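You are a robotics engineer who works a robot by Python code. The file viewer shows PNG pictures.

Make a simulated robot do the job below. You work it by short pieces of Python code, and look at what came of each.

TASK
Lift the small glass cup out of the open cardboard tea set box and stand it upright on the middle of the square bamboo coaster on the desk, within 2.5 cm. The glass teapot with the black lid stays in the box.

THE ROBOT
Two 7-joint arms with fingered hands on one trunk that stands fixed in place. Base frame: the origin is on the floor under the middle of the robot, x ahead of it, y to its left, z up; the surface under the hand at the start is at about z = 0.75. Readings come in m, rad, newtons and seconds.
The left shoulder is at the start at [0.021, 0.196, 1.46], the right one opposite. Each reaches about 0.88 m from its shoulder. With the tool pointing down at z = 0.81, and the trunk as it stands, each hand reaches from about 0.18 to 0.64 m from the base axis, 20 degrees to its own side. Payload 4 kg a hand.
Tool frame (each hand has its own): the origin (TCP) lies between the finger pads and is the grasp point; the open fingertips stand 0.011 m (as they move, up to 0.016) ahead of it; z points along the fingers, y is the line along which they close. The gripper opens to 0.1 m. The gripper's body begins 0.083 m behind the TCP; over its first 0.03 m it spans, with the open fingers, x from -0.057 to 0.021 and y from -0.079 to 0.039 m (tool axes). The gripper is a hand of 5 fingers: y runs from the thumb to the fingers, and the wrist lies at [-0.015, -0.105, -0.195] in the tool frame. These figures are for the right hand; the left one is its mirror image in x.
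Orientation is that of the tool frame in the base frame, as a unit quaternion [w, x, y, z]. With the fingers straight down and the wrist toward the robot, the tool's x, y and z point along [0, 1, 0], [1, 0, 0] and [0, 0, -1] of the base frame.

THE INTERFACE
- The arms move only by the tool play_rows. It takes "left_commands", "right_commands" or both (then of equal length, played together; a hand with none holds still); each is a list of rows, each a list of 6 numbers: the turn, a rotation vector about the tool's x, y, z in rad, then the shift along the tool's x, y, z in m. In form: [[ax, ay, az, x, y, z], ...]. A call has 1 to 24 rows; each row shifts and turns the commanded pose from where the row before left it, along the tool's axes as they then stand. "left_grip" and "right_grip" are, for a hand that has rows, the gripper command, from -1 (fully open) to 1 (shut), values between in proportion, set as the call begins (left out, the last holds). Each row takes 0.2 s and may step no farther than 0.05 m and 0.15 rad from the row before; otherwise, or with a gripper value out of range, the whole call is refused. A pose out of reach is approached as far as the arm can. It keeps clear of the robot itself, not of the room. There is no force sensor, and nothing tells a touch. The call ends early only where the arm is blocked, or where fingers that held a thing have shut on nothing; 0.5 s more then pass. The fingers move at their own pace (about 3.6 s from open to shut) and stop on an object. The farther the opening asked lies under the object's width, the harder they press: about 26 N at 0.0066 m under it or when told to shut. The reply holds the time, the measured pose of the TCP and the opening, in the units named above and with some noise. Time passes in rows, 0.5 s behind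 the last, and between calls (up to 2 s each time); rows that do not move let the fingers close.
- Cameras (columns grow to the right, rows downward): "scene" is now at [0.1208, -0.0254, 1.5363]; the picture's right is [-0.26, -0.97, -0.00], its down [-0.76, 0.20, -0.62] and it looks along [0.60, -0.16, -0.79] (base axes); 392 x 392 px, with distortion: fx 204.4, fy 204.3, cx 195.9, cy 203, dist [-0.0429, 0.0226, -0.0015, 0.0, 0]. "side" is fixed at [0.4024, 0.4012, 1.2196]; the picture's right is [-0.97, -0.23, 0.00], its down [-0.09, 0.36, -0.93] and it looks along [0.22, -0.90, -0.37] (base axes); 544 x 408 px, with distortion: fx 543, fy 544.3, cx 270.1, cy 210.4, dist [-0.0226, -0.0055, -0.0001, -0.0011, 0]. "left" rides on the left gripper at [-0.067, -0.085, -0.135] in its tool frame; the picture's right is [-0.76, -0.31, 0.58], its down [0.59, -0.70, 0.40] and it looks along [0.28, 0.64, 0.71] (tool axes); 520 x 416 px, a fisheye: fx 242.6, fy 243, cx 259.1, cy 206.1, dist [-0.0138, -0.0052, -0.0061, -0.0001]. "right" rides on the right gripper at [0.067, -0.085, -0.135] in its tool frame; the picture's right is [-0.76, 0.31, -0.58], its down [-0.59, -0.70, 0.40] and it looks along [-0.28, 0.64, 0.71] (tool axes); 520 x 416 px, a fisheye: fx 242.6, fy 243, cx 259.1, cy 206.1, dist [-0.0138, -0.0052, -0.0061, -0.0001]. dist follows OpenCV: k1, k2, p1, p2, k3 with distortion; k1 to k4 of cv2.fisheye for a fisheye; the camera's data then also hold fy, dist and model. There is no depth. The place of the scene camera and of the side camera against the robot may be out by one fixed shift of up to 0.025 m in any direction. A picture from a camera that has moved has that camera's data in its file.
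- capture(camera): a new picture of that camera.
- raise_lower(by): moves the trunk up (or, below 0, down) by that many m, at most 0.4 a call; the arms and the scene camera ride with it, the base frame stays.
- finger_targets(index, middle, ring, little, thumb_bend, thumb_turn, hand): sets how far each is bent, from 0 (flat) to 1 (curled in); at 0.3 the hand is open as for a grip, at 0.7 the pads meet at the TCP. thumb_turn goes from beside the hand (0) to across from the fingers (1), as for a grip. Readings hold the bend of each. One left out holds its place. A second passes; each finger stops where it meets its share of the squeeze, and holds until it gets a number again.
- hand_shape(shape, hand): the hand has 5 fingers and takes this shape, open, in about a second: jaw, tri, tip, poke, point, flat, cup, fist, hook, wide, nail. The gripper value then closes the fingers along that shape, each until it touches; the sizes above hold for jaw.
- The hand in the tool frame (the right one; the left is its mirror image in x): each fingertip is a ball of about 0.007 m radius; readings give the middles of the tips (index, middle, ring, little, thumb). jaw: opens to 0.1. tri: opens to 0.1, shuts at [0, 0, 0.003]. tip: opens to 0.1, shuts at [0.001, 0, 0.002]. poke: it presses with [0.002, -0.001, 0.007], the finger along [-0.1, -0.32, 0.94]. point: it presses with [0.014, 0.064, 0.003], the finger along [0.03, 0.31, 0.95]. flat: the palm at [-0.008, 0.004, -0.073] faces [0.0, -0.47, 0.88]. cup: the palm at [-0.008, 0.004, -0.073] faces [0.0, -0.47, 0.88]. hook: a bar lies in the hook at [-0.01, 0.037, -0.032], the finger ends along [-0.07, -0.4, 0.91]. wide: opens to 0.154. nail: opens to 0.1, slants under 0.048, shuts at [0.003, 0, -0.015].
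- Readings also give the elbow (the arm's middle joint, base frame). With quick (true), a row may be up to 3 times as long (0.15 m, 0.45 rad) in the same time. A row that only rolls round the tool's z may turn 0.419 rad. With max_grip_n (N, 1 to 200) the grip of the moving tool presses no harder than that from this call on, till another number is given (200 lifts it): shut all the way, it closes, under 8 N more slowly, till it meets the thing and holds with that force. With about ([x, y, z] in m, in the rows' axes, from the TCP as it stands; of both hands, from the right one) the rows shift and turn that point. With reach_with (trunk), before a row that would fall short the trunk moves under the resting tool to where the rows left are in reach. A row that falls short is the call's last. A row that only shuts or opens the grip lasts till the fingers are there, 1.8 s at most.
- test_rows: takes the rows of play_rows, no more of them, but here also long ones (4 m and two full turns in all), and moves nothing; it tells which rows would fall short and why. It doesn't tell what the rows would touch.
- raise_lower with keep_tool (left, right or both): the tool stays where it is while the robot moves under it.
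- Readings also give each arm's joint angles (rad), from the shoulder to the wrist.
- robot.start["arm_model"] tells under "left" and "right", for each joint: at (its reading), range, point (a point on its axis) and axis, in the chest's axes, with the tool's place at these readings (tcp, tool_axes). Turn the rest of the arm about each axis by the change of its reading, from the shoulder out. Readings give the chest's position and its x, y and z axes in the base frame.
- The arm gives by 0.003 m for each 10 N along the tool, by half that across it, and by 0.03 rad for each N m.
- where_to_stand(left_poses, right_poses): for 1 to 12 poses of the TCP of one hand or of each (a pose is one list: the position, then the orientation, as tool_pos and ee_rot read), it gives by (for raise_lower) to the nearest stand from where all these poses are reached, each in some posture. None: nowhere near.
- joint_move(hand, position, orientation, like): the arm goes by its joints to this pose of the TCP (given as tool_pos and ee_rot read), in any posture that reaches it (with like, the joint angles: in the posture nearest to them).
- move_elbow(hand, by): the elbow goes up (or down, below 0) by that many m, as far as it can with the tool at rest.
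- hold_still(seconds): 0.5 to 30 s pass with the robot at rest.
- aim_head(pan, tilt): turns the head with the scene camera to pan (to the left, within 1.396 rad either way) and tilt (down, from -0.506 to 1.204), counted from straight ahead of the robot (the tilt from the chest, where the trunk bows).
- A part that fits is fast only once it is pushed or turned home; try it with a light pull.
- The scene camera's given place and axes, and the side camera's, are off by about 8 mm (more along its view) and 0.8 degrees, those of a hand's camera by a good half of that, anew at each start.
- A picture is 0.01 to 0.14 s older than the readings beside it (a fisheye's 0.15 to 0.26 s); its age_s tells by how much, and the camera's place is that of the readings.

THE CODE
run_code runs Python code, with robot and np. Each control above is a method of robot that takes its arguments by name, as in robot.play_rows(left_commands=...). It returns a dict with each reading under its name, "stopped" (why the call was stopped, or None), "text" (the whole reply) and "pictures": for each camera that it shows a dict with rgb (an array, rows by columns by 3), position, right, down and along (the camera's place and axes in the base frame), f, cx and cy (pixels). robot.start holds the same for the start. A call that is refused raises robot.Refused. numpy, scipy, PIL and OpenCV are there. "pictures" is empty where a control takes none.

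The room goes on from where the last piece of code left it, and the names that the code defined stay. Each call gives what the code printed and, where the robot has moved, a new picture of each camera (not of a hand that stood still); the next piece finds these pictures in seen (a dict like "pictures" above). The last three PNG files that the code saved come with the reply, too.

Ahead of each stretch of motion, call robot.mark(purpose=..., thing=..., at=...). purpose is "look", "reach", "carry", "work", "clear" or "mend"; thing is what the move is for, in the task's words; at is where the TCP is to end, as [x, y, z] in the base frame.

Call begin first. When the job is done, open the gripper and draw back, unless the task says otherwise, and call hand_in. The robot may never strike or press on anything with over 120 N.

Request:
begin()

```text
The code runs in /workdir/runs/start0.
time_s: 0.0
left_tool_pos: [0.5186, -0.0451, 1.1506]
left_ee_rot: [-0.001, 0.707, 0.707, 0.0]
left_opening: 0.0999
left_shape: jaw
left_bend: [0.3, 0.3, 0.3, 0.3, 0.3, 0.98]
left_fingertips: [[-0.0063, 0.0544, -0.0001], [0.0105, 0.0565, 0.0044], [0.0278, 0.0578, -0.0001], [0.0436, 0.0528, -0.0214], [-0.0001, -0.0578, 0.0026]]
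left_joint angles: [0.918, 0.253, -1.124, 1.766, 0.353, -1.653, 1.14]
left_elbow: [0.2974, 0.2547, 1.2629]
right_tool_pos: [0.4054, -0.4894, 1.0493]
right_ee_rot: [0.0, 0.707, 0.707, 0.001]
right_opening: 0.0998
right_shape: jaw
right_bend: [0.3, 0.3, 0.3, 0.3, 0.3, 0.98]
right_fingertips: [[0.0055, 0.0549, -0.0004], [-0.0112, 0.0575, 0.004], [-0.0283, 0.0571, -0.0001], [-0.0419, 0.0523, -0.0209], [-0.0005, -0.0581, 0.0029]]
right_joint angles: [-0.476, 1.456, -0.077, 1.765, 1.004, -0.44, 0.489]
right_elbow: [0.0281, -0.5365, 1.407]
trunk travel left (down, up): [-0.656, 0.09]
chest position: [0.002, -0.0008, 1.4594]
chest axes: [[1.0, -0.0003, -0.0021], [0.0003, 1.0, 0.0002], [0.0021, -0.0002, 1.0]]
head pan, tilt: [-0.262, 0.906]
at 0 s; pictures: scene, right, left, side
```

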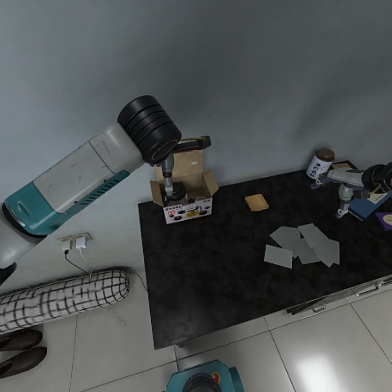

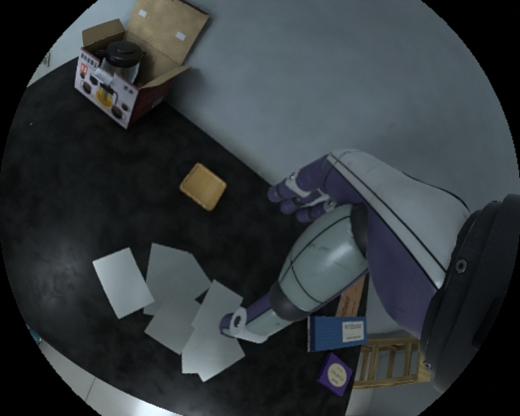

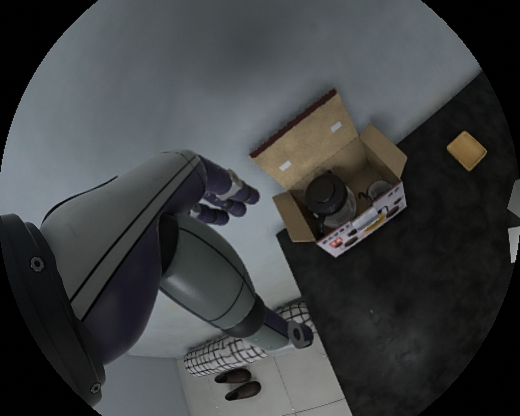

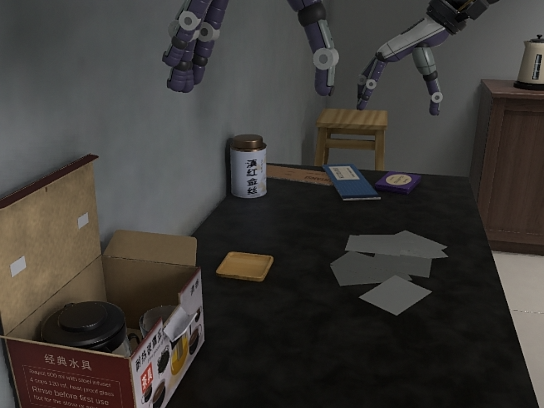

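```python
from PIL import Image
import cv2
S=robot.start
print(S.keys())
for k,v in S['pictures'].items():
    print(k,{a:b for a,b in v.items() if a!='rgb'})
print(S['arm_model'])
def crop(p,box,sc,name,gain=1.0):
    im=p['rgb'] if isinstance(p,dict) else p
    im=np.clip(255*(im/255.)**(1/gain),0,255).astype(np.uint8)
    I=Image.fromarray(im).crop(box); I=I.resize((I.width*sc,I.height*sc),Image.BICUBIC); I.save(name)
P=S['pictures']
crop(P['left'],(240,80,500,280),4,'a.png',1.5)
crop(P['side'],(0,200,300,408),4,'b.png',1.5)
crop(P['right'],(60,0,240,220),5,'c.png',1.5)
```

```text
dict_keys(['stopped', 'text', 'time_s', 'left_tool_pos', 'left_ee_rot', 'left_opening', 'left_shape', 'left_bend', 'left_fingertips', 'left_joint angles', 'left_elbow', 'right_tool_pos', 'right_ee_rot', 'right_opening', 'right_shape', 'right_bend', 'right_fingertips', 'right_joint angles', 'right_elbow', 'trunk travel left (down, up)', 'chest position', 'chest axes', 'head pan, tilt', 'pictures', 'arm_model'])
scene {'position': array([ 0.1208, -0.0254,  1.5363]), 'right': array([-2.594e-01, -9.658e-01, -1.000e-04]), 'down': array([-0.7602,  0.2042, -0.6168]), 'along': array([ 0.5957, -0.1599, -0.7871]), 'f': 204.4, 'cx': 195.9, 'cy': 203.0, 'fy': 204.3, 'dist': array([-0.0429,  0.0226, -0.0015,  0.    ,  0.    ]), 'model': 'radial', 'age_s': 0.032}
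right {'position': array([ 0.319 , -0.4218,  1.1848]), 'right': array([ 0.3067, -0.7581,  0.5756]), 'down': array([-0.7028, -0.5882, -0.4002]), 'along': array([ 0.6419, -0.2817, -0.7131]), 'f': 242.6, 'cx': 259.1, 'cy': 206.1, 'fy': 243.0, 'dist': array([-0.0138, -0.0052, -0.0061, -0.0001]), 'model': 'fisheye', 'age_s': 0.215}
left {'position': array([ 0.4334, -0.1125,  1.2866]), 'right': array([-0.3075, -0.7555, -0.5785]), 'down': array([-0.7039,  0.5898, -0.396 ]), 'along': array([ 0.6403,  0.2854, -0.7131]), 'f': 242.6, 'cx': 259.1, 'cy': 206.1, 'fy': 243.0, 'dist': array([-0.0138, -0.0052, -0.0061, -0.0001]), 'model': 'fisheye', 'age_s': 0.235}
side {'position': array([0.4024, 0.4012, 1.2196]), 'right': array([-0.9727, -0.232 ,  0.    ]), 'down': array([-0.0865,  0.3629, -0.9278]), 'along': array([ 0.2152, -0.9025, -0.373 ]), 'f': 543.0, 'cx': 270.1, 'cy': 210.4, 'fy': 544.3, 'dist': array([-0.0226, -0.0055, -0.0001, -0.0011,  0.    ]), 'model': 'radial', 'age_s': 0.047}
{'left': {'at': [0.91752, 0.25255, -1.12399, 1.76592, 0.35308, -1.6523, 1.139], 'range': [[-1.15192, 2.96706], [-0.40143, 2.56563], [-2.56563, 2.56563], [0.03491, 2.51327], [-2.86234, 2.86234], [-2.00713, 2.00713], [-3.00197, 3.00197]], 'point': [[0.0195, 0.1254, 0.0003], [0.0195, 0.1964, 0.0003], [0.0987, 0.2221, -0.0603], [0.2969, 0.2556, -0.1954], [0.3512, 0.1661, -0.1796], [0.4124, -0.0288, -0.1114], [0.4456, -0.0288, -0.1553]], 'axis': [[0.0, -1.0, 0.0002], [0.6076, 0.0001, 0.7943], [-0.7691, -0.2497, 0.5883], [-0.4622, -0.4185, -0.7818], [-0.284, 0.9051, -0.3165], [-0.7242, -0.4188, -0.5478], [-0.6032, -0.0003, 0.7976]], 'slides': [False, False, False, False, False, False, False], 'tcp': [0.5179, -0.0438, -0.3062], 'tool_axes': [[-0.0005, 1.0, -0.0001], [1.0, 0.0005, 0.0017], [0.0017, -0.0001,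 -1.0]]}, 'right': {'at': [-0.47665, 1.45508, -0.07627, 1.764, 1.00391, -0.4393, 0.48904], 'range': [[-1.15192, 2.96706], [-0.40143, 2.56563], [-2.56563, 2.56563], [0.03491, 2.51327], [-2.86234, 2.86234], [-2.00713, 2.00713], [-3.00197, 3.00197]], 'point': [[0.0195, -0.125, 0.0003], [0.0195, -0.196, 0.0003], [0.014, -0.2982, -0.0102], [0.0272, -0.5366, -0.0508], [0.1163, -0.546, -0.1071], [0.2985, -0.5031, -0.2138], [0.3317, -0.5031, -0.2576]], 'axis': [[0.0, -1.0, 0.0002], [-0.8887, 0.0001, 0.4585], [-0.0529, -0.9933, -0.1024], [0.5219, -0.1149, 0.8452], [0.8457, 0.1992, -0.4951], [0.3743, -0.8827, 0.2842], [0.6035, -0.0008, -0.7973]], 'slides': [False, False, False, False, False, False, False], 'tcp': [0.4041, -0.4883, -0.4085], 'tool_axes': [[0.0003, 1.0, -0.0007], [1.0, -0.0003, 0.0022], [0.0022, -0.0007, -1.0]]}}
at 0 s; pictures: a.png, b.png, c.png
```

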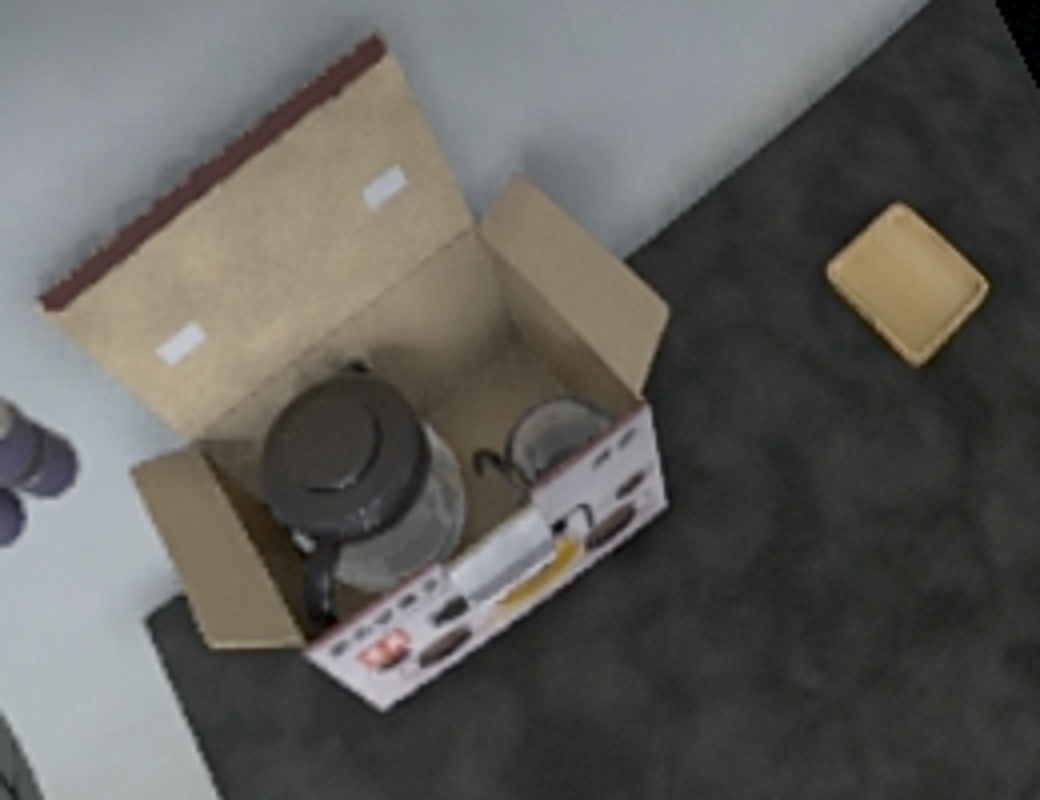

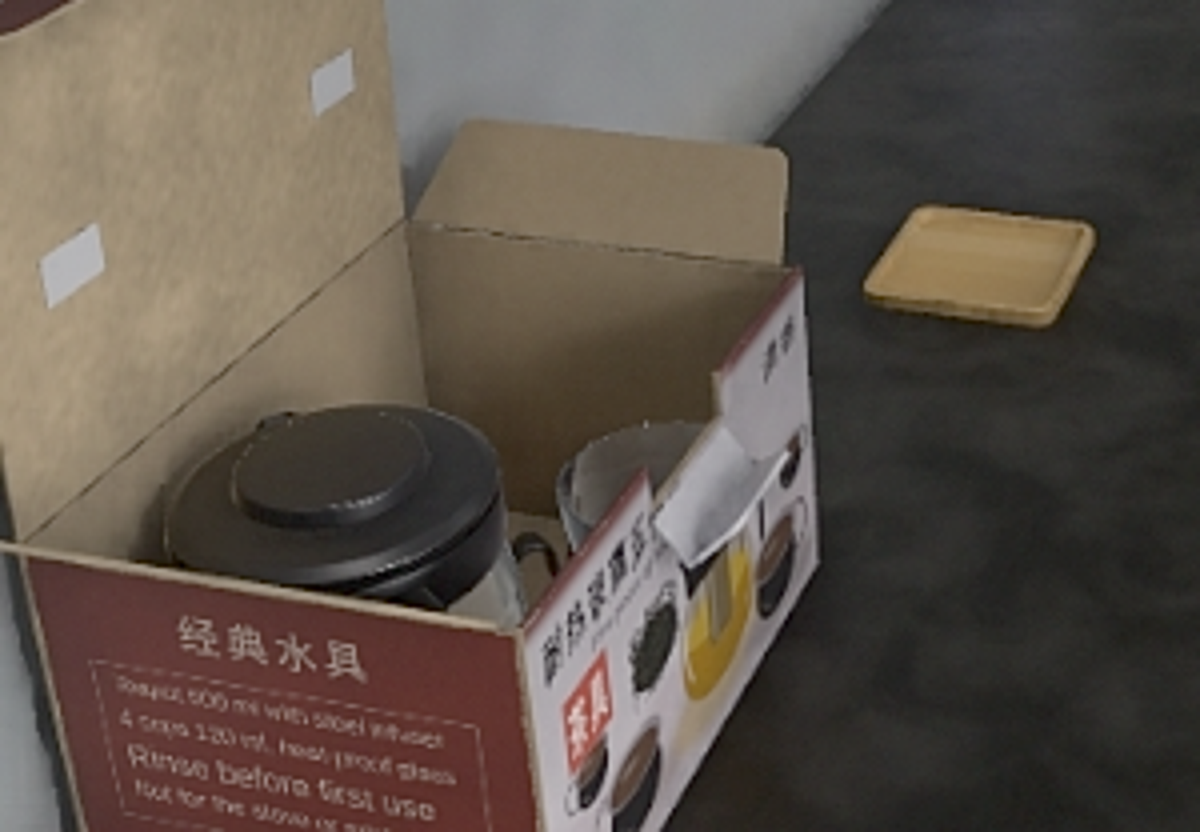

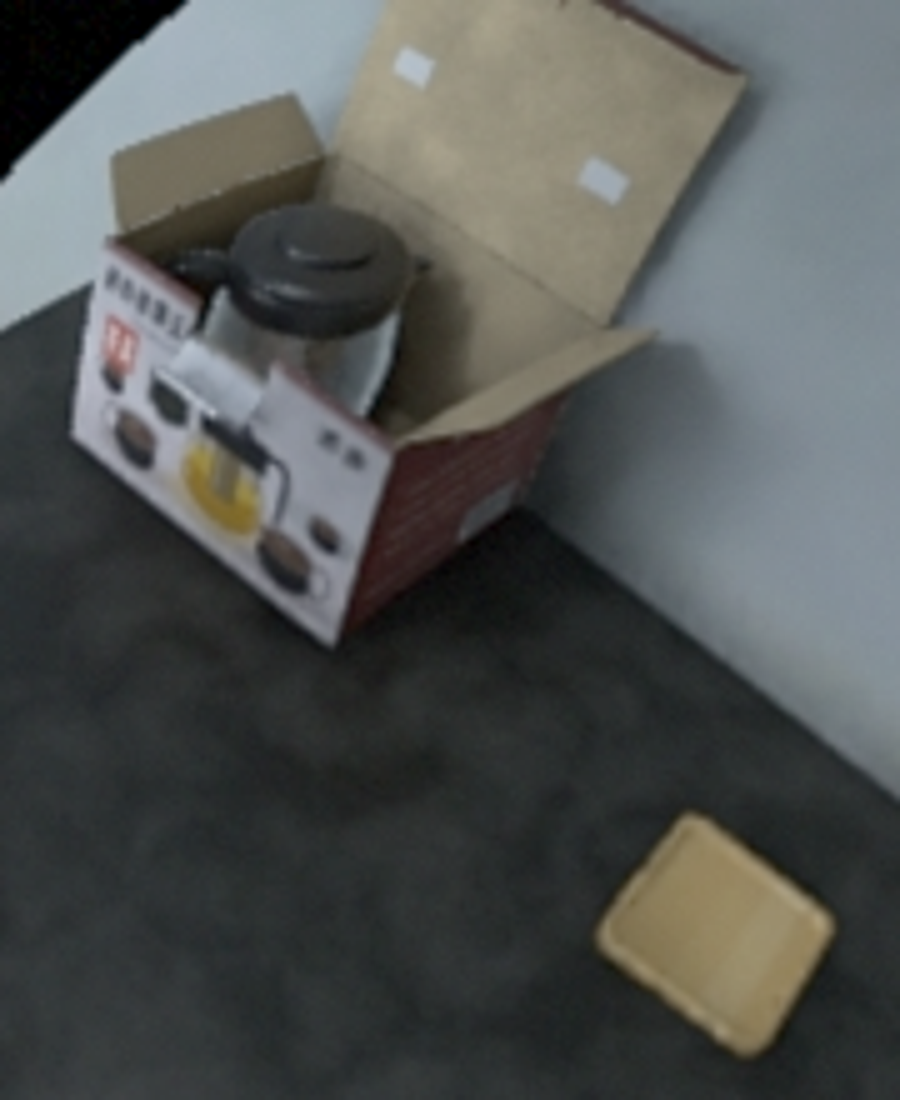

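```python
def K(p): return np.array([[p['f'],0,p['cx']],[0,p['fy'],p['cy']],[0,0,1.]])
def Rc(p):
    R=np.array([p['right'],p['down'],p['along']],float)
    u,s,vt=np.linalg.svd(R); return u@vt
def ray(p,uv):
    uv=np.array(uv,float).reshape(-1,1,2)
    if p['model']=='fisheye': n=cv2.fisheye.undistortPoints(uv,K(p),np.array(p['dist'],float))
    else: n=cv2.undistortPoints(uv,K(p),np.array(p['dist'],float))
    d=np.c_[n.reshape(-1,2),np.ones(len(n))]@Rc(p)
    d/=np.linalg.norm(d,axis=1)[:,None]
    return d[0] if len(d)==1 else d
def proj(p,X):
    X=(np.array(X,float).reshape(-1,3)-p['position'])@Rc(p).T
    if p['model']=='fisheye':
        r=np.hypot(X[:,0],X[:,1]); th=np.arctan2(r,X[:,2]); k=p['dist']
        td=th*(1+k[0]*th**2+k[1]*th**4+k[2]*th**6+k[3]*th**8)
        s=td/np.maximum(r,1e-9)
        return np.c_[p['f']*X[:,0]*s+p['cx'],p['fy']*X[:,1]*s+p['cy']]
    return cv2.projectPoints(X.reshape(-1,1,3),np.zeros(3),np.zeros(3),K(p),np.array(p['dist'],float))[0].reshape(-1,2)
def onz(p,uv,z):
    d=ray(p,uv); return p['position']+d*((z-p['position'][2])/d[2])
def tri(obs):
    A=np.zeros((3,3));b=np.zeros(3)
    for p,uv in obs:
        d=ray(p,uv);M=np.eye(3)-np.outer(d,d);A+=M;b+=M@p['position']
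    X=np.linalg.solve(A,b)
    return X.round(4),[ (proj(p,X)[0]-uv).round(1) for p,uv in obs]
r=robot.capture(camera='left'); print(r.keys())
def avg(cam,n=6):
    ps=[robot.capture(camera=cam)['pictures'][cam] for i in range(n)]
    p=dict(ps[-1]); p['rgb']=np.mean([q['rgb'].astype(float) for q in ps],0)
    for k in ['position','right','down','along']: p[k]=np.mean([q[k] for q in ps],0)
    return p
A0={c:avg(c) for c in ['left','right','side','scene']}
L=lambda u,v:(240+(u+.5)/4-.5,80+(v+.5)/4-.5)
Sd=lambda u,v:((u+.5)/4-.5,200+(v+.5)/4-.5)
Rr=lambda u,v:(60+(u+.5)/5-.5,(v+.5)/5-.5)
pts={'FRtop':(L(645,402),Sd(802,268),Rr(397,445)),'FLtop':(L(305,652),Sd(522,632),Rr(110,241)),'BRtop':(L(476,226),Sd(408,220),Rr(608,327)),'BLtop':(L(195,440),Sd(20,545),Rr(328,155)),
'FRbot':(L(667,506),Sd(819,565),Rr(335,648)),'tapeR':(L(384,187),Sd(332,82),Rr(604,180)),'tapeL':(L(181,344),Sd(72,265),Rr(414,66)),'coaster':(L(908,283),Sd(980,262),Rr(716,934))}
for k,(a,b,c) in pts.items():
    print(k,tri([(A0['left'],a),(A0['side'],b),(A0['right'],c)]),tri([(A0['left'],a),(A0['right'],c)]))
crop(A0['scene'],(130,120,290,240),7,'a.png',1.5)
crop(A0['left'],(330,140,420,230),10,'b.png',1.7)
crop(A0['side'],(110,270,210,370),10,'c.png',1.7)
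```

```text
dict_keys(['stopped', 'text', 'taken', 'pictures'])
FRtop (array([ 0.647 , -0.2262,  0.8692]), [array([-3.1, -1.7]), array([ 3.1, -0.9]), array([-0.7,  1.8])]) (array([ 0.639 , -0.2282,  0.8777]), [array([-0.3, -1.8]), array([-1.6,  0.7])])
FLtop (array([ 0.6501, -0.0209,  0.8655]), [array([-2. , -1.7]), array([3.2, 0.3]), array([-0.6,  0.9])]) (array([ 0.6446, -0.0249,  0.8707]), [array([-0.2, -1.5]), array([-1.2,  0.5])])
BRtop (array([ 0.7972, -0.2271,  0.8697]), [array([-3.3, -0.8]), array([ 3.3, -0.8]), array([-0.3,  1.8])]) (array([ 0.7828, -0.2296,  0.8809]), [array([-0.2, -1.1]), array([-1. ,  0.5])])
BLtop (array([ 0.8007, -0.0218,  0.8657]), [array([-2.6, -0. ]), array([4.8, 1.2]), array([1. , 0.4])]) (array([ 0.788 , -0.0287,  0.874 ]), [array([0. , 0.2]), array([ 0.2, -0.1])])
FRbot (array([ 0.6463, -0.227 ,  0.7466]), [array([-2.9, -1.6]), array([ 3.3, -0.8]), array([-0.5,  1.6])]) (array([ 0.6373, -0.2293,  0.7592]), [array([-0.3, -1.6]), array([-1.4,  0.7])])
tapeR (array([ 0.7955, -0.1901,  0.9375]), [array([-3.2, -0.2]), array([3.7, 0.2]), array([0.6, 1.1])]) (array([ 0.7827, -0.1931,  0.9449]), [array([-0.1, -0.3]), array([-0.3,  0.1])])
tapeL (array([ 0.7971, -0.0565,  0.9366]), [array([-2.6, -0.2]), array([3.5, 0.4]), array([0.5, 0.8])]) (array([ 0.7858, -0.0621,  0.9433]), [array([-0.1, -0.3]), array([-0.2,  0.1])])
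coaster (array([ 0.646 , -0.4512,  0.7561]), [array([-3.1, -1.6]), array([ 4. , -0.2]), array([-0. ,  1.1])]) (array([ 0.6342, -0.4474,  0.7703]), [array([-0.2, -1.2]), array([-1.2,  0.6])])
at 0 s; pictures: a.png, b.png, c.png
```

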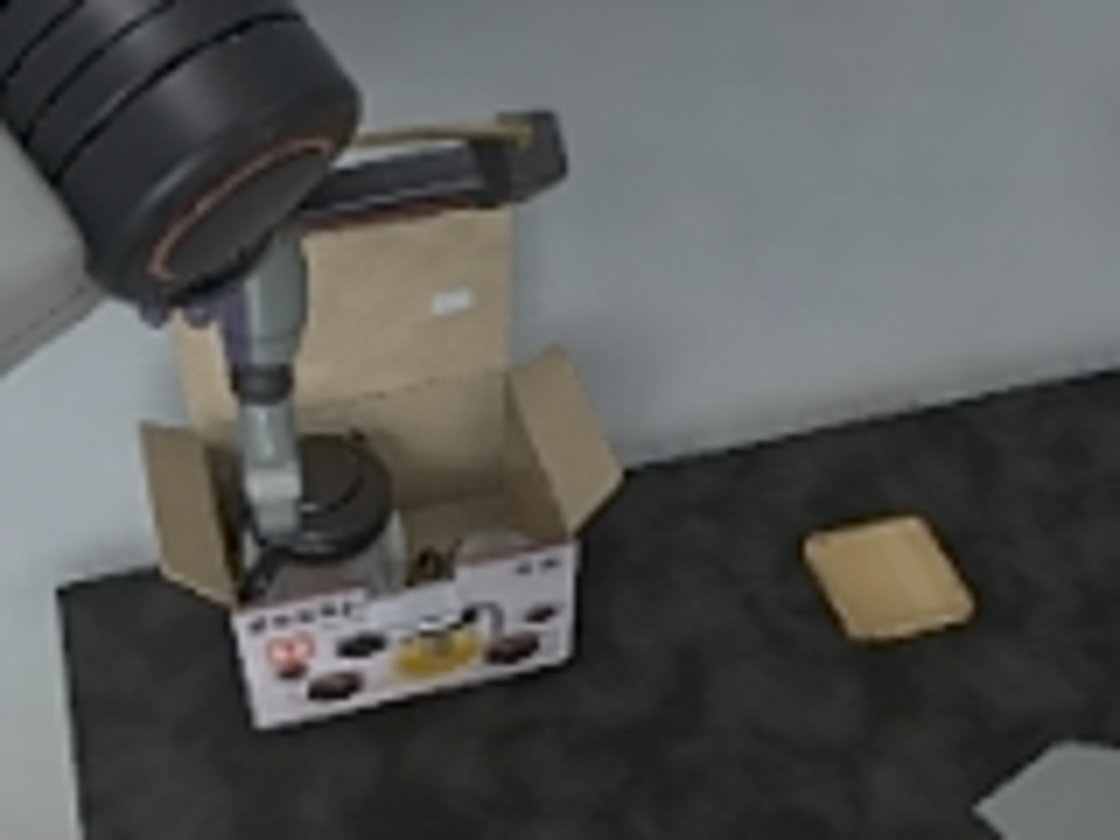

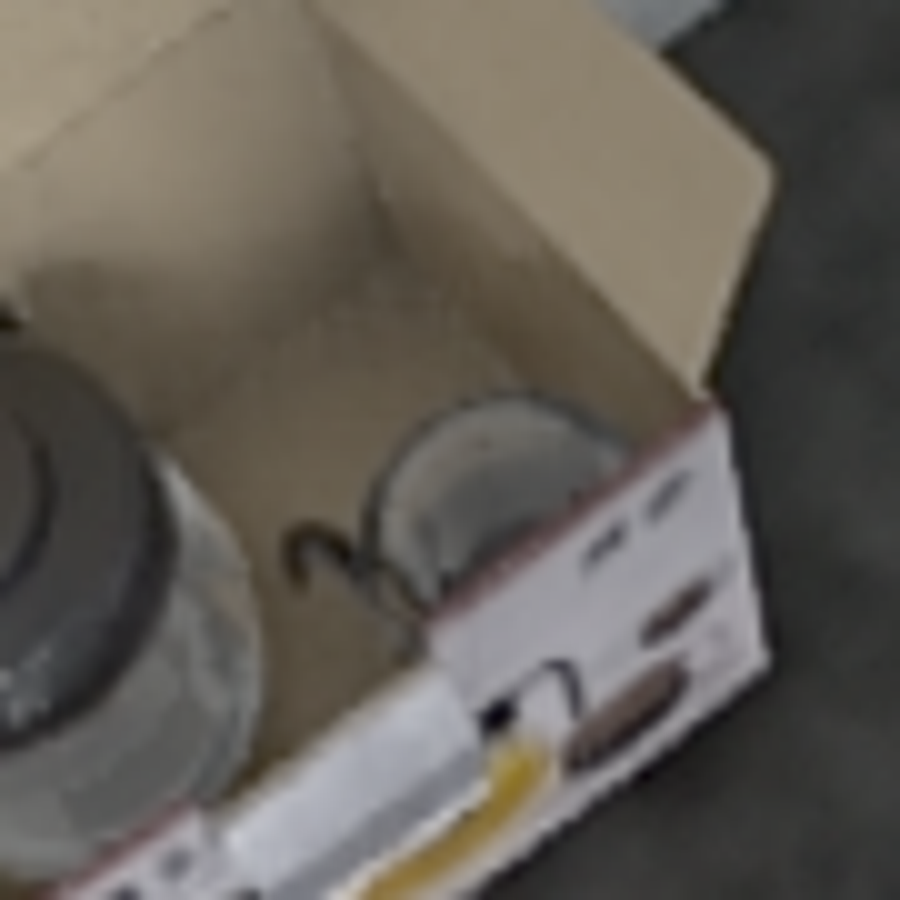

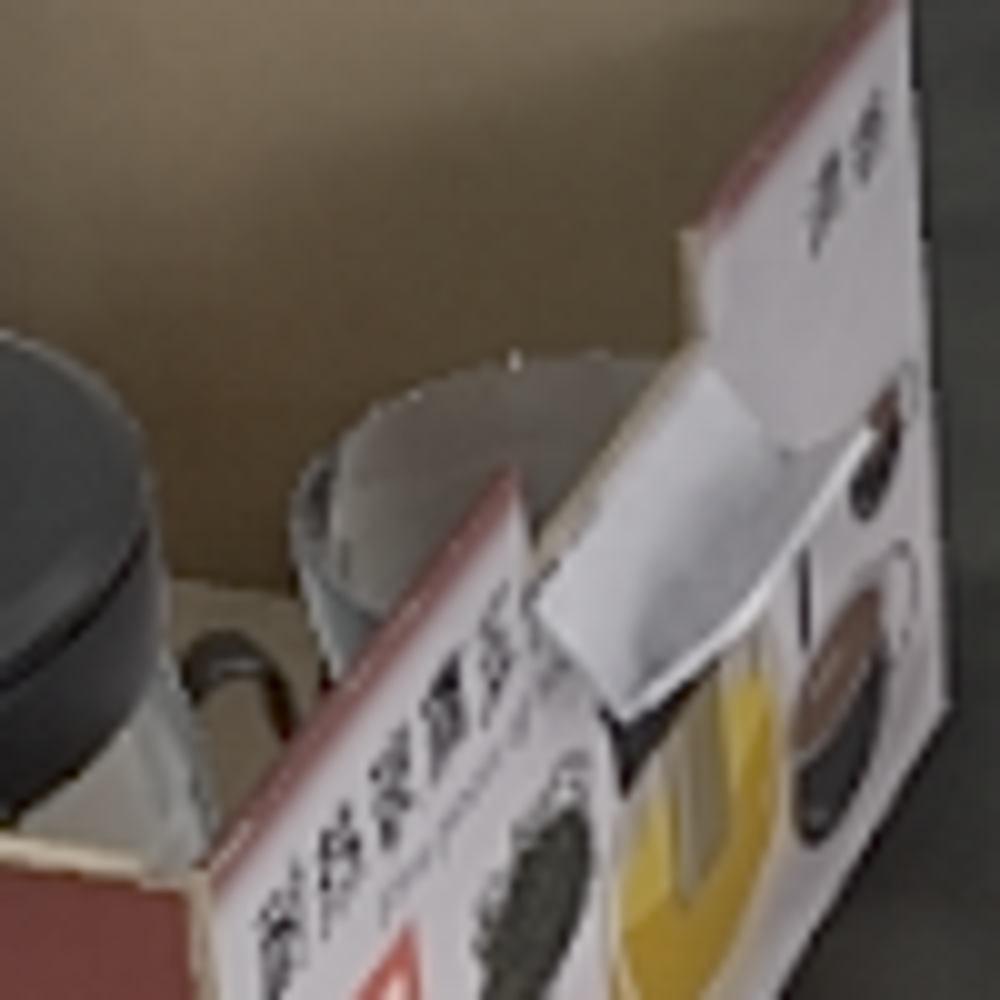

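```python
from scipy.spatial.transform import Rotation as Rot
from PIL import ImageDraw
def q2R(q): return Rot.from_quat([q[1],q[2],q[3],q[0]]).as_matrix()
def R2q(R):
    q=Rot.from_matrix(R).as_quat(); return [float(q[3]),float(q[0]),float(q[1]),float(q[2])]
def tips(S,h): return np.array(S[h+'_tool_pos'])+np.array(S[h+'_fingertips'])@q2R(S[h+'_ee_rot']).T
def show(p,box,sc,name,gain=1.5,pts=[],lines=[]):
    im=np.clip(255*(p['rgb']/255.)**(1/gain),0,255).astype(np.uint8)
    I=Image.fromarray(im).crop(box); I=I.resize((int(I.width*sc),int(I.height*sc)),Image.BICUBIC); D=ImageDraw.Draw(I)
    f=lambda X:(proj(p,X)-box[:2]+.5)*sc-.5
    for X in pts:
        for u,v in f(X): D.ellipse([u-2,v-2,u+2,v+2],fill='red')
    for X in lines: D.line([tuple(a) for a in f(X)],fill='lime')
    I.save(name)
show(A0['side'],(150,0,480,130),4,'a.png',pts=[tips(S,'left'),tips(S,'right')])
show(A0['left'],(170,150,340,370),5,'b.png',pts=[tips(S,'left')])
show(A0['right'],(190,150,360,370),5,'c.png',pts=[tips(S,'right')])
```

```text
at 0 s; pictures: a.png, b.png, c.png
```

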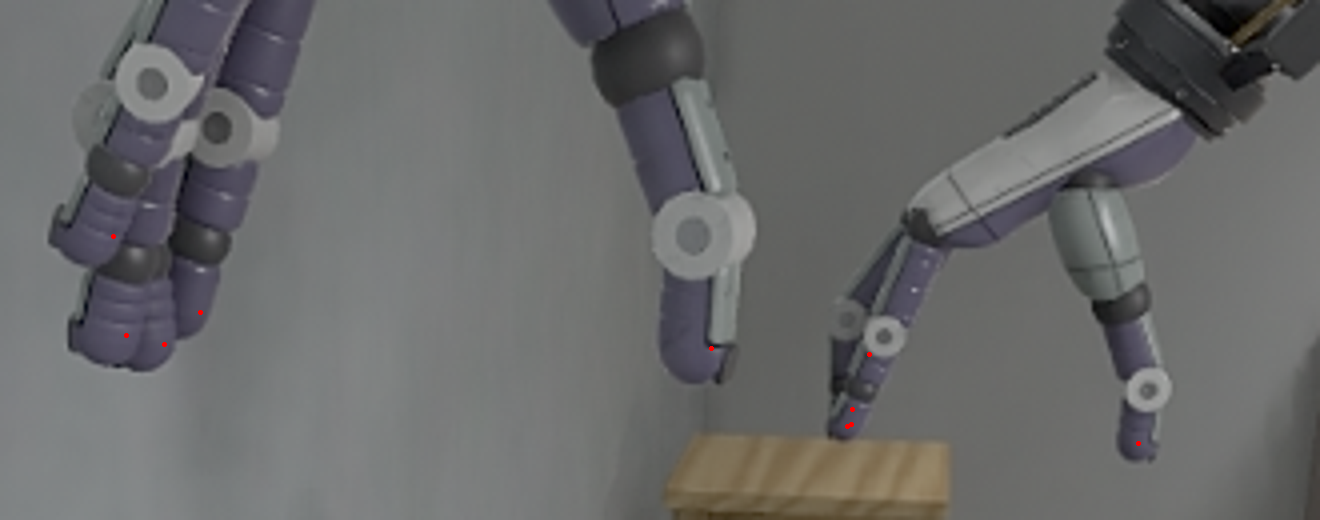

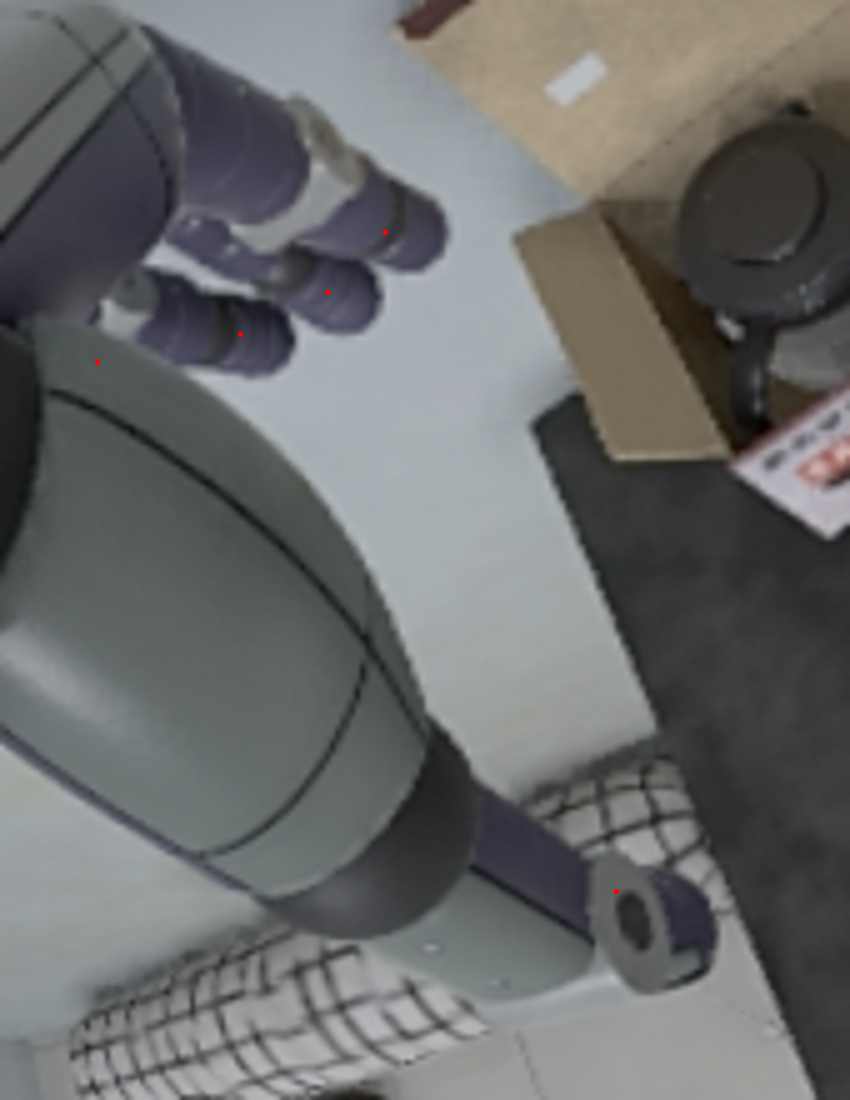

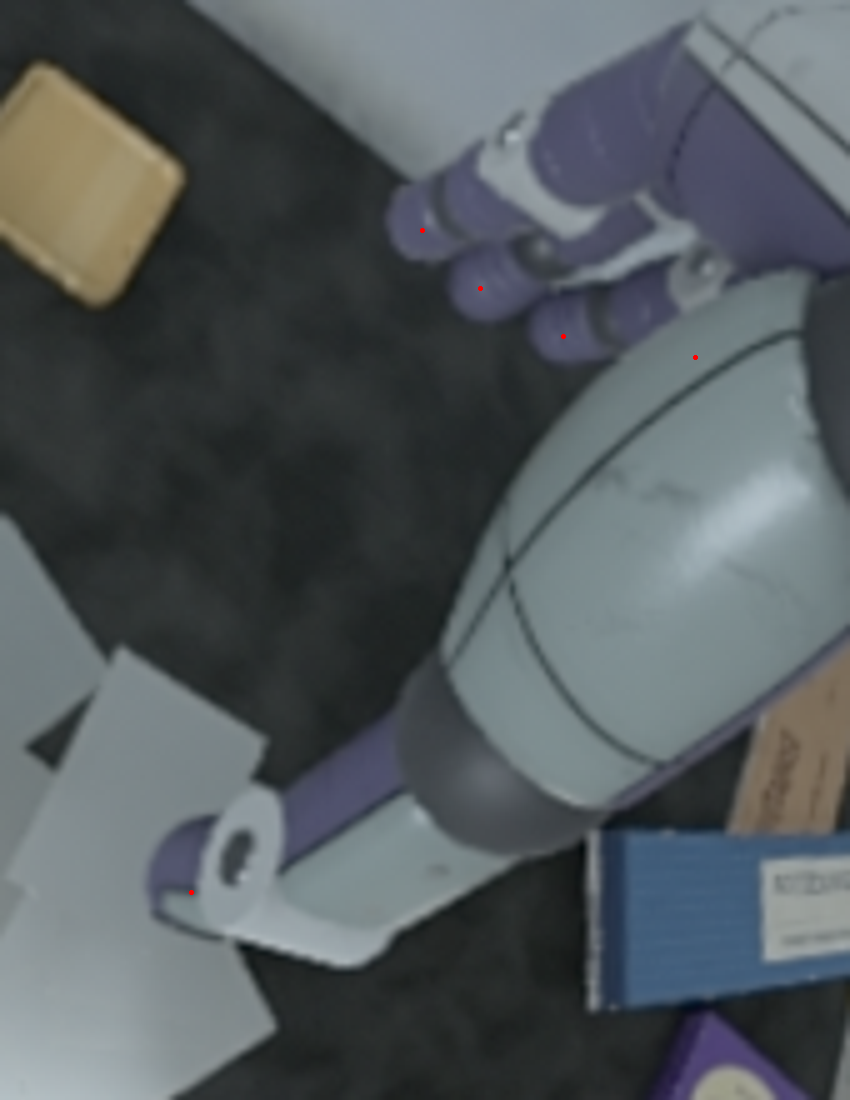

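```python
from scipy.optimize import least_squares
def px(box,sc): return lambda u,v:(box[0]+(u+.5)/sc-.5,box[1]+(v+.5)/sc-.5)
Sc=px((130,120),7)
obs={k:{'left':a,'side':b,'right':c} for k,(a,b,c) in pts.items()}
for k,uv in {'FRtop':(575,539),'FLtop':(232,607),'BRtop':(507,370),'FRbot':(573,660),'tapeR':(452,301),'coaster':(889,578)}.items(): obs[k]['scene']=Sc(*uv)
obs['FLbot']={'left':L(383,711),'right':Rr(72,437),'scene':Sc(257,728)}
obs['notchR']={'left':px((330,140),10)(428,622),'side':px((110,270),10)(695,232),'right':Rr(275,366),'scene':Sc(455,563)}
obs['notchL']={'left':px((330,140),10)(193,802),'side':px((110,270),10)(512,465),'scene':Sc(365,585)}
obs['deskBL']={'left':L(145,620),'scene':Sc(56,588)}
tl,tr=tips(S,'left'),tips(S,'right')
a=px((170,150),5);b=px((190,150),5);c=px((150,0),4)
known=[('left',tl[0],a(410,232)),('left',tl[1],a(345,297)),('left',tl[2],a(257,339)),('left',tl[4],a(667,925)),
('right',tr[0],b(424,222)),('right',tr[1],b(487,284)),('right',tr[2],b(566,327)),('right',tr[4],b(200,872)),
('side',tl[4],c(692,353)),('side',tl[2],c(105,337)),('side',tl[1],c(146,346)),('side',tl[0],c(185,313)),('side',tr[4],c(1135,444)),('side',tr[1],c(845,426)),('scene',tl[4],Sc(279,522))]
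cams=['left','right','side','scene']
def adj(p,x):
    q=dict(p); R=Rc(p); q['position']=p['position']+R.T@x[:3]
    R2=Rot.from_rotvec(x[3:]).as_matrix()@R
    q['right'],q['down'],q['along']=R2; return q
names=list(obs)
def res(x):
    C={c:adj(A0[c],x[6*i:6*i+6]) for i,c in enumerate(cams)}
    X=dict(zip(names,x[24:].reshape(-1,3))); r=[]
    for k in names:
        for c,uv in obs[k].items(): r+=list((proj(C[c],X[k])[0]-uv)/0.6)
    for c,Y,uv in known: r+=list((proj(C[c],Y)[0]-uv)/(2 if c in('left','right') else 1.))
    for i,c in enumerate(cams):
        r+=list(x[6*i:6*i+3]/(0.004 if i<2 else 0.012))+list(x[6*i+3:6*i+6]/(0.007 if i<2 else 0.012))
    r+=[(X['FRbot'][2]-X['FLbot'][2])/.001,(X['FRtop'][2]-X['FLtop'][2])/.001,(X['BRtop'][2]-X['BLtop'][2])/.001,(X['FRtop'][2]-X['BRtop'][2])/.002,(X['deskBL'][2]-X['FLbot'][2])/.001]
    r+=list((X['FRtop']-X['FRbot'])[:2]/.002)
    return np.array(r)
x0=np.r_[np.zeros(24),np.ravel([tri([(A0[c],uv) for c,uv in obs[k].items()])[0] for k in names])]
sol=least_squares(res,x0); print(sol.cost,len(sol.fun))
cal={c:sol.x[6*i:6*i+6] for i,c in enumerate(cams)}
for c in cams: print(c,cal[c].round(4))
XX=dict(zip(names,sol.x[24:].reshape(-1,3)))
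for k in names: print(k,XX[k].round(4))
C0={c:adj(A0[c],cal[c]) for c in cams}
def circ(c,r,n=73):
    t=np.linspace(0,2*np.pi,n); return np.c_[c[0]+r*np.cos(t),c[1]+r*np.sin(t),np.full(n,c[2])]
def fitcirc(ob,x0):
    def f(x):
        out=[]
        for p,uvs in ob:
            U=proj(p,circ(x[:3],x[3],721))
            for uv in uvs:
                i=np.argmin(np.linalg.norm(U[:-1]-uv,axis=1)); t=U[i+1]-U[i]; t/=np.linalg.norm(t); d=np.array(uv)-U[i]
                out.append(t[0]*d[1]-t[1]*d[0])
        return out
    s=least_squares(f,x0,diff_step=1e-4); return s.x.round(4),s.fun.round(1)
a=px((330,140),10);c=px((110,270),10)
cupL=[a(*u) for u in [(368,530),(385,465),(440,412),(510,394),(570,408),(620,445),(385,580)]]
cupS=[c(*u) for u in [(292,520),(310,465),(370,412),(420,392),(515,362),(600,354),(660,360),(320,575),(365,608)]]
cupf=fitcirc([(C0['left'],cupL),(C0['side'],cupS)],[.69,-.18,.81,.03]);print(cupf)
potf=fitcirc([(C0['left'],[L(*u) for u in [(262,465),(280,410),(340,375),(395,392),(285,510)]]),(C0['side'],[Sd(*u) for u in [(166,520),(220,450),(380,405),(470,430),(500,480),(400,565),(300,583),(200,565)]]),(C0['right'],[Rr(*u) for u in [(230,250),(260,215),(320,204),(390,225),(412,262)]])],[.72,-.08,.87,.04]);print(potf)
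print('handle top',tri([(C0['left'],a(310,532)),(C0['side'],c(230,645))]))
print('flap',tri([(C0['left'],L(668,308)),(C0['side'],Sd(785,150)),(C0['scene'],Sc(624,476))]),tri([(C0['left'],L(518,174)),(C0['side'],Sd(465,121)),(C0['right'],Rr(657,332))]))
print('lid',tri([(C0['left'],L(385,52)),(C0['right'],Rr(745,78))]))
print('spout',tri([(C0['left'],L(357,366)),(C0['right'],Rr(428,265)),(C0['side'],Sd(275,417))]))
ls=[circ(cupf[0][:3],cupf[0][3]),circ(potf[0][:3],potf[0][3])]
show(C0['left'],(290,140,420,260),8,'a.png',lines=ls);show(C0['side'],(0,200,300,408),4,'b.png',lines=ls);show(C0['scene'],(130,120,290,240),7,'c.png',lines=ls)
```

```text
23.00985780544186 145
left [-0.0041 -0.0016  0.006   0.0046  0.0038  0.0076]
right [-0.0003  0.0012 -0.0021  0.002   0.0028 -0.002 ]
side [ 0.0045 -0.0031  0.0028  0.004   0.0014  0.0034]
scene [ 0.0011  0.0002  0.0231 -0.0034  0.0146 -0.0045]
FRtop [ 0.6468 -0.2234  0.8697]
FLtop [ 0.6475 -0.0189  0.8693]
BRtop [ 0.7966 -0.224   0.8697]
BLtop [ 0.7982 -0.0197  0.8691]
FRbot [ 0.6461 -0.2243  0.7474]
tapeR [ 0.7941 -0.1868  0.9387]
tapeL [ 0.7942 -0.0544  0.9388]
coaster [ 0.6482 -0.4497  0.7544]
FLbot [ 0.6462 -0.0167  0.7474]
notchR [ 0.6475 -0.1518  0.8691]
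notchL [ 0.6468 -0.0956  0.8708]
deskBL [0.798  0.0981 0.7473]
(array([ 0.6893, -0.1867,  0.8031,  0.0328]), array([-0.2,  0.1, -0. , -0.3, -0.6, -0.4, -1.1,  0.2,  0.1,  0. , -0.4,
        0.1,  0.5,  0.7,  0.2,  0.6]))
(array([ 0.7421, -0.0839,  0.8551,  0.0469]), array([-0.5,  0.6,  0.4, -0.8, -2. ,  0.6,  0.2,  0.2, -0.9,  0.9,  0.6,
       -0.3, -0.4,  0.9,  0.5,  0.4,  0.2, -0.4]))
handle top (array([ 0.7195, -0.1509,  0.7971]), [array([0.4, 0.4]), array([-0.9, -0.4])])
flap (array([ 0.6633, -0.2563,  0.8972]), [array([ 0.1, -0.2]), array([0., 0.]), array([-0.1,  0.1])]) (array([ 0.7849, -0.2541,  0.8955]), [array([-0.6,  0.5]), array([1.1, 0.5]), array([ 0.9, -0.2])])
lid (array([ 0.7895, -0.2209,  1.015 ]), [array([-0.4, -2. ]), array([-1.7,  0.7])])
spout (array([ 0.7851, -0.1201,  0.8511]), [array([-0.4, -0.3]), array([0.1, 0. ]), array([0.9, 0.5])])
at 0 s; pictures: a.png, b.png, c.png
```

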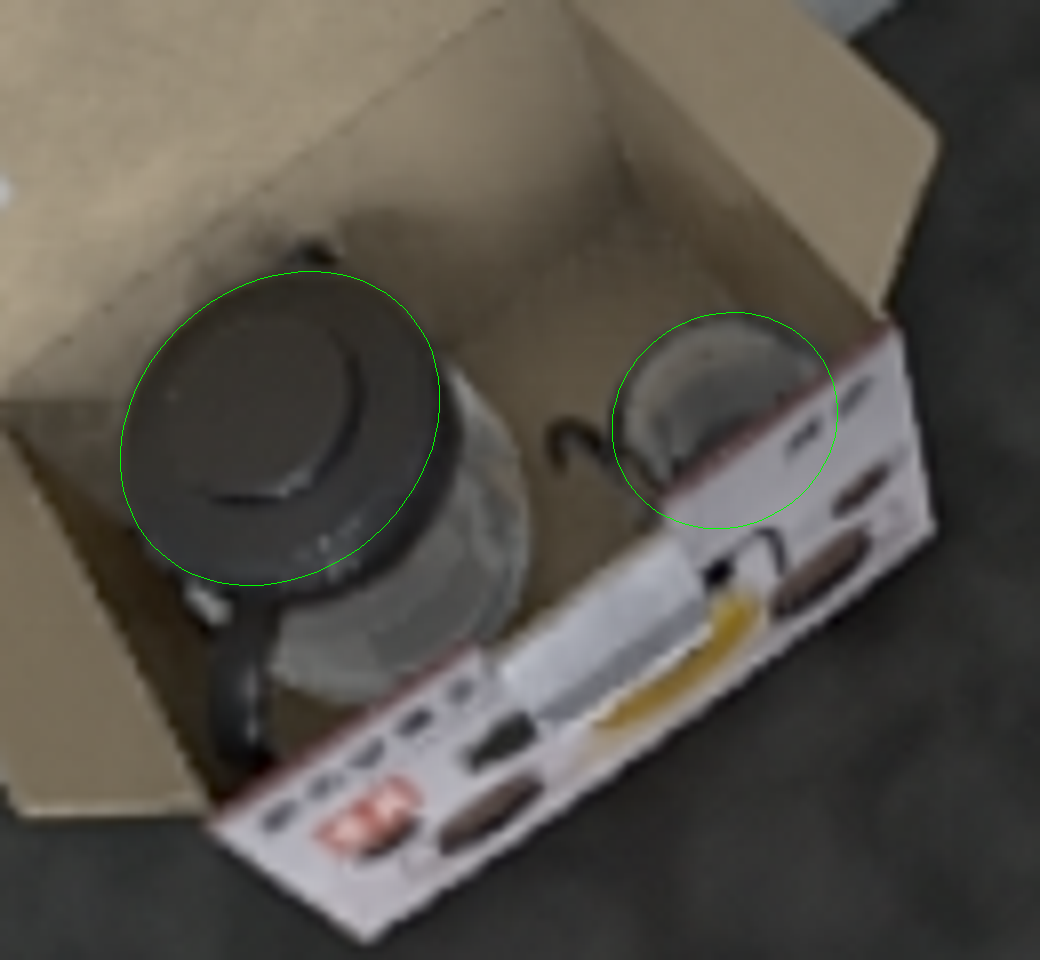

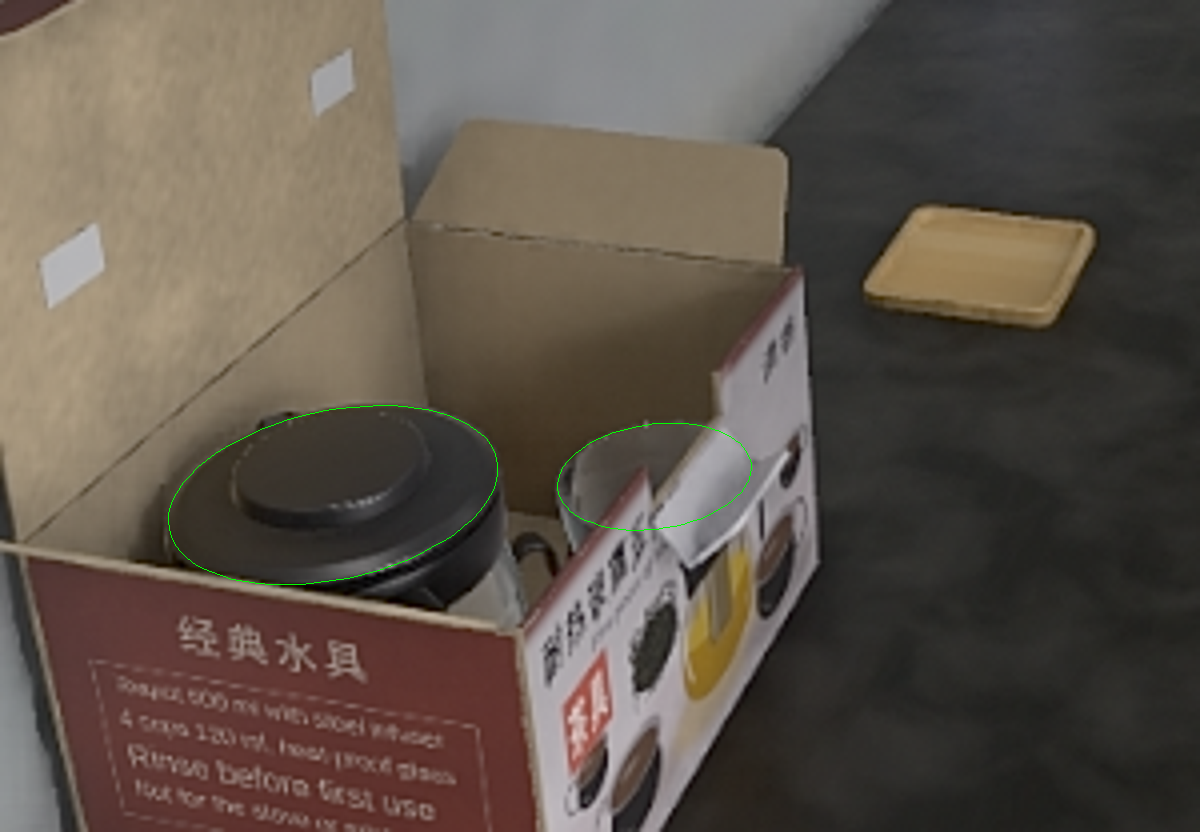

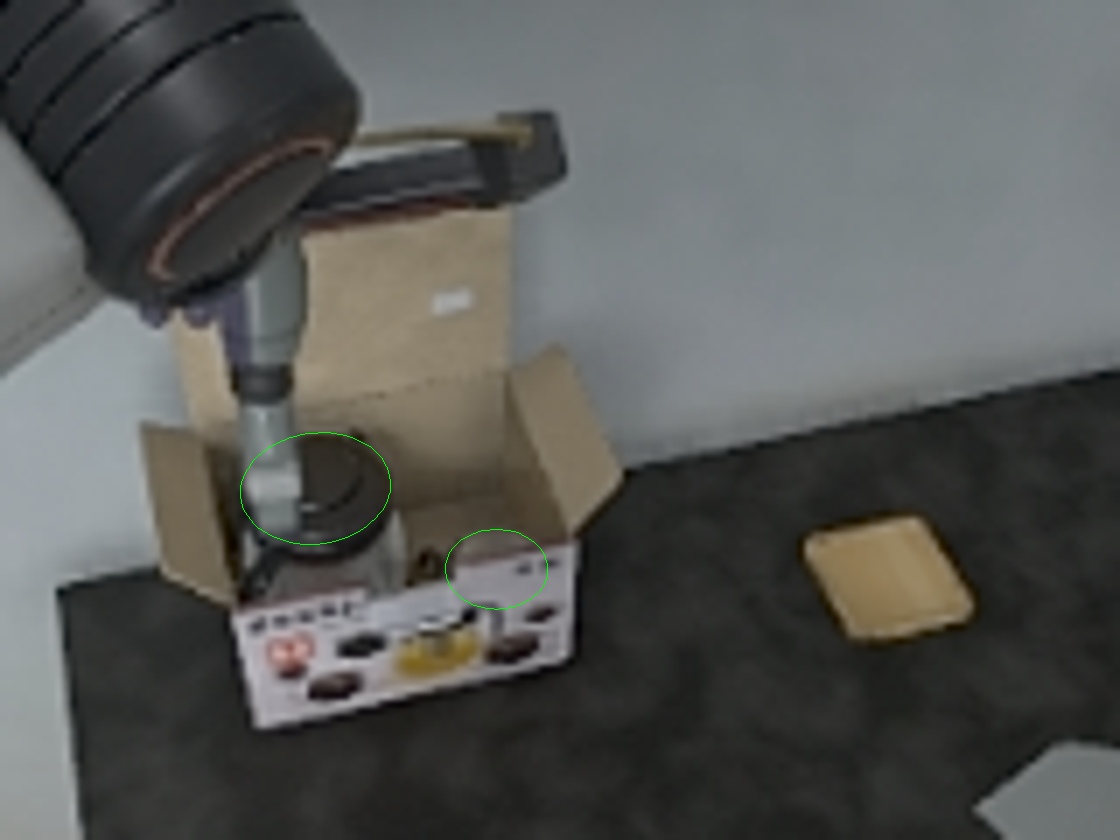

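```python
R0=np.array([[0,1,0],[1,0,0],[0,0,-1.]]).T
def ori(yaw,lean=0,pitch=0):
    # lean>0: top of hand toward tool +x ; pitch>0: top of hand toward tool -y (wrist side)
    return Rot.from_euler('z',yaw,degrees=True).as_matrix()@R0@Rot.from_euler('x',-pitch,degrees=True).as_matrix()@Rot.from_euler('y',-lean,degrees=True).as_matrix()
print(ori(0,10,0)@[0,0,-1],ori(0,0,10)@[0,0,-1])
def pose(p,R): return [float(v) for v in p]+R2q(R)
for nm,ps in {'grasp':[pose((.717,-.175,.79),ori(22,5))],'above':[pose((.717,-.175,.95),ori(22,5))],'place22':[pose((.676,-.439,.795),ori(22,5))],'place0':[pose((.678,-.45,.795),ori(0,5))],'place-15':[pose((.677,-.458,.795),ori(-15,5))]}.items():
    print(nm,robot.where_to_stand(right_poses=ps)['text'])
print(robot.where_to_stand(left_poses=[pose((.689,-.156,.79),ori(-80))])['text'])
print(robot.where_to_stand(left_poses=[pose((.627,-.43,.795),ori(-45))])['text'])
show(C0['side'],(345,0,495,125),8,'a.png')
show(C0['side'],(150,0,350,110),6,'b.png')
show(C0['scene'],(310,150,392,230),10,'c.png')
```

```text
[0.         0.17364818 0.98480775] [-0.17364818  0.          0.98480775]
grasp by: -0.5
above by: -0.4
place22 by: -0.6
place0 by: -0.6
place-15 by: -0.5
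by: -0.6
by: None
at 0 s; pictures: scene, side, a.png, b.png, c.png
```

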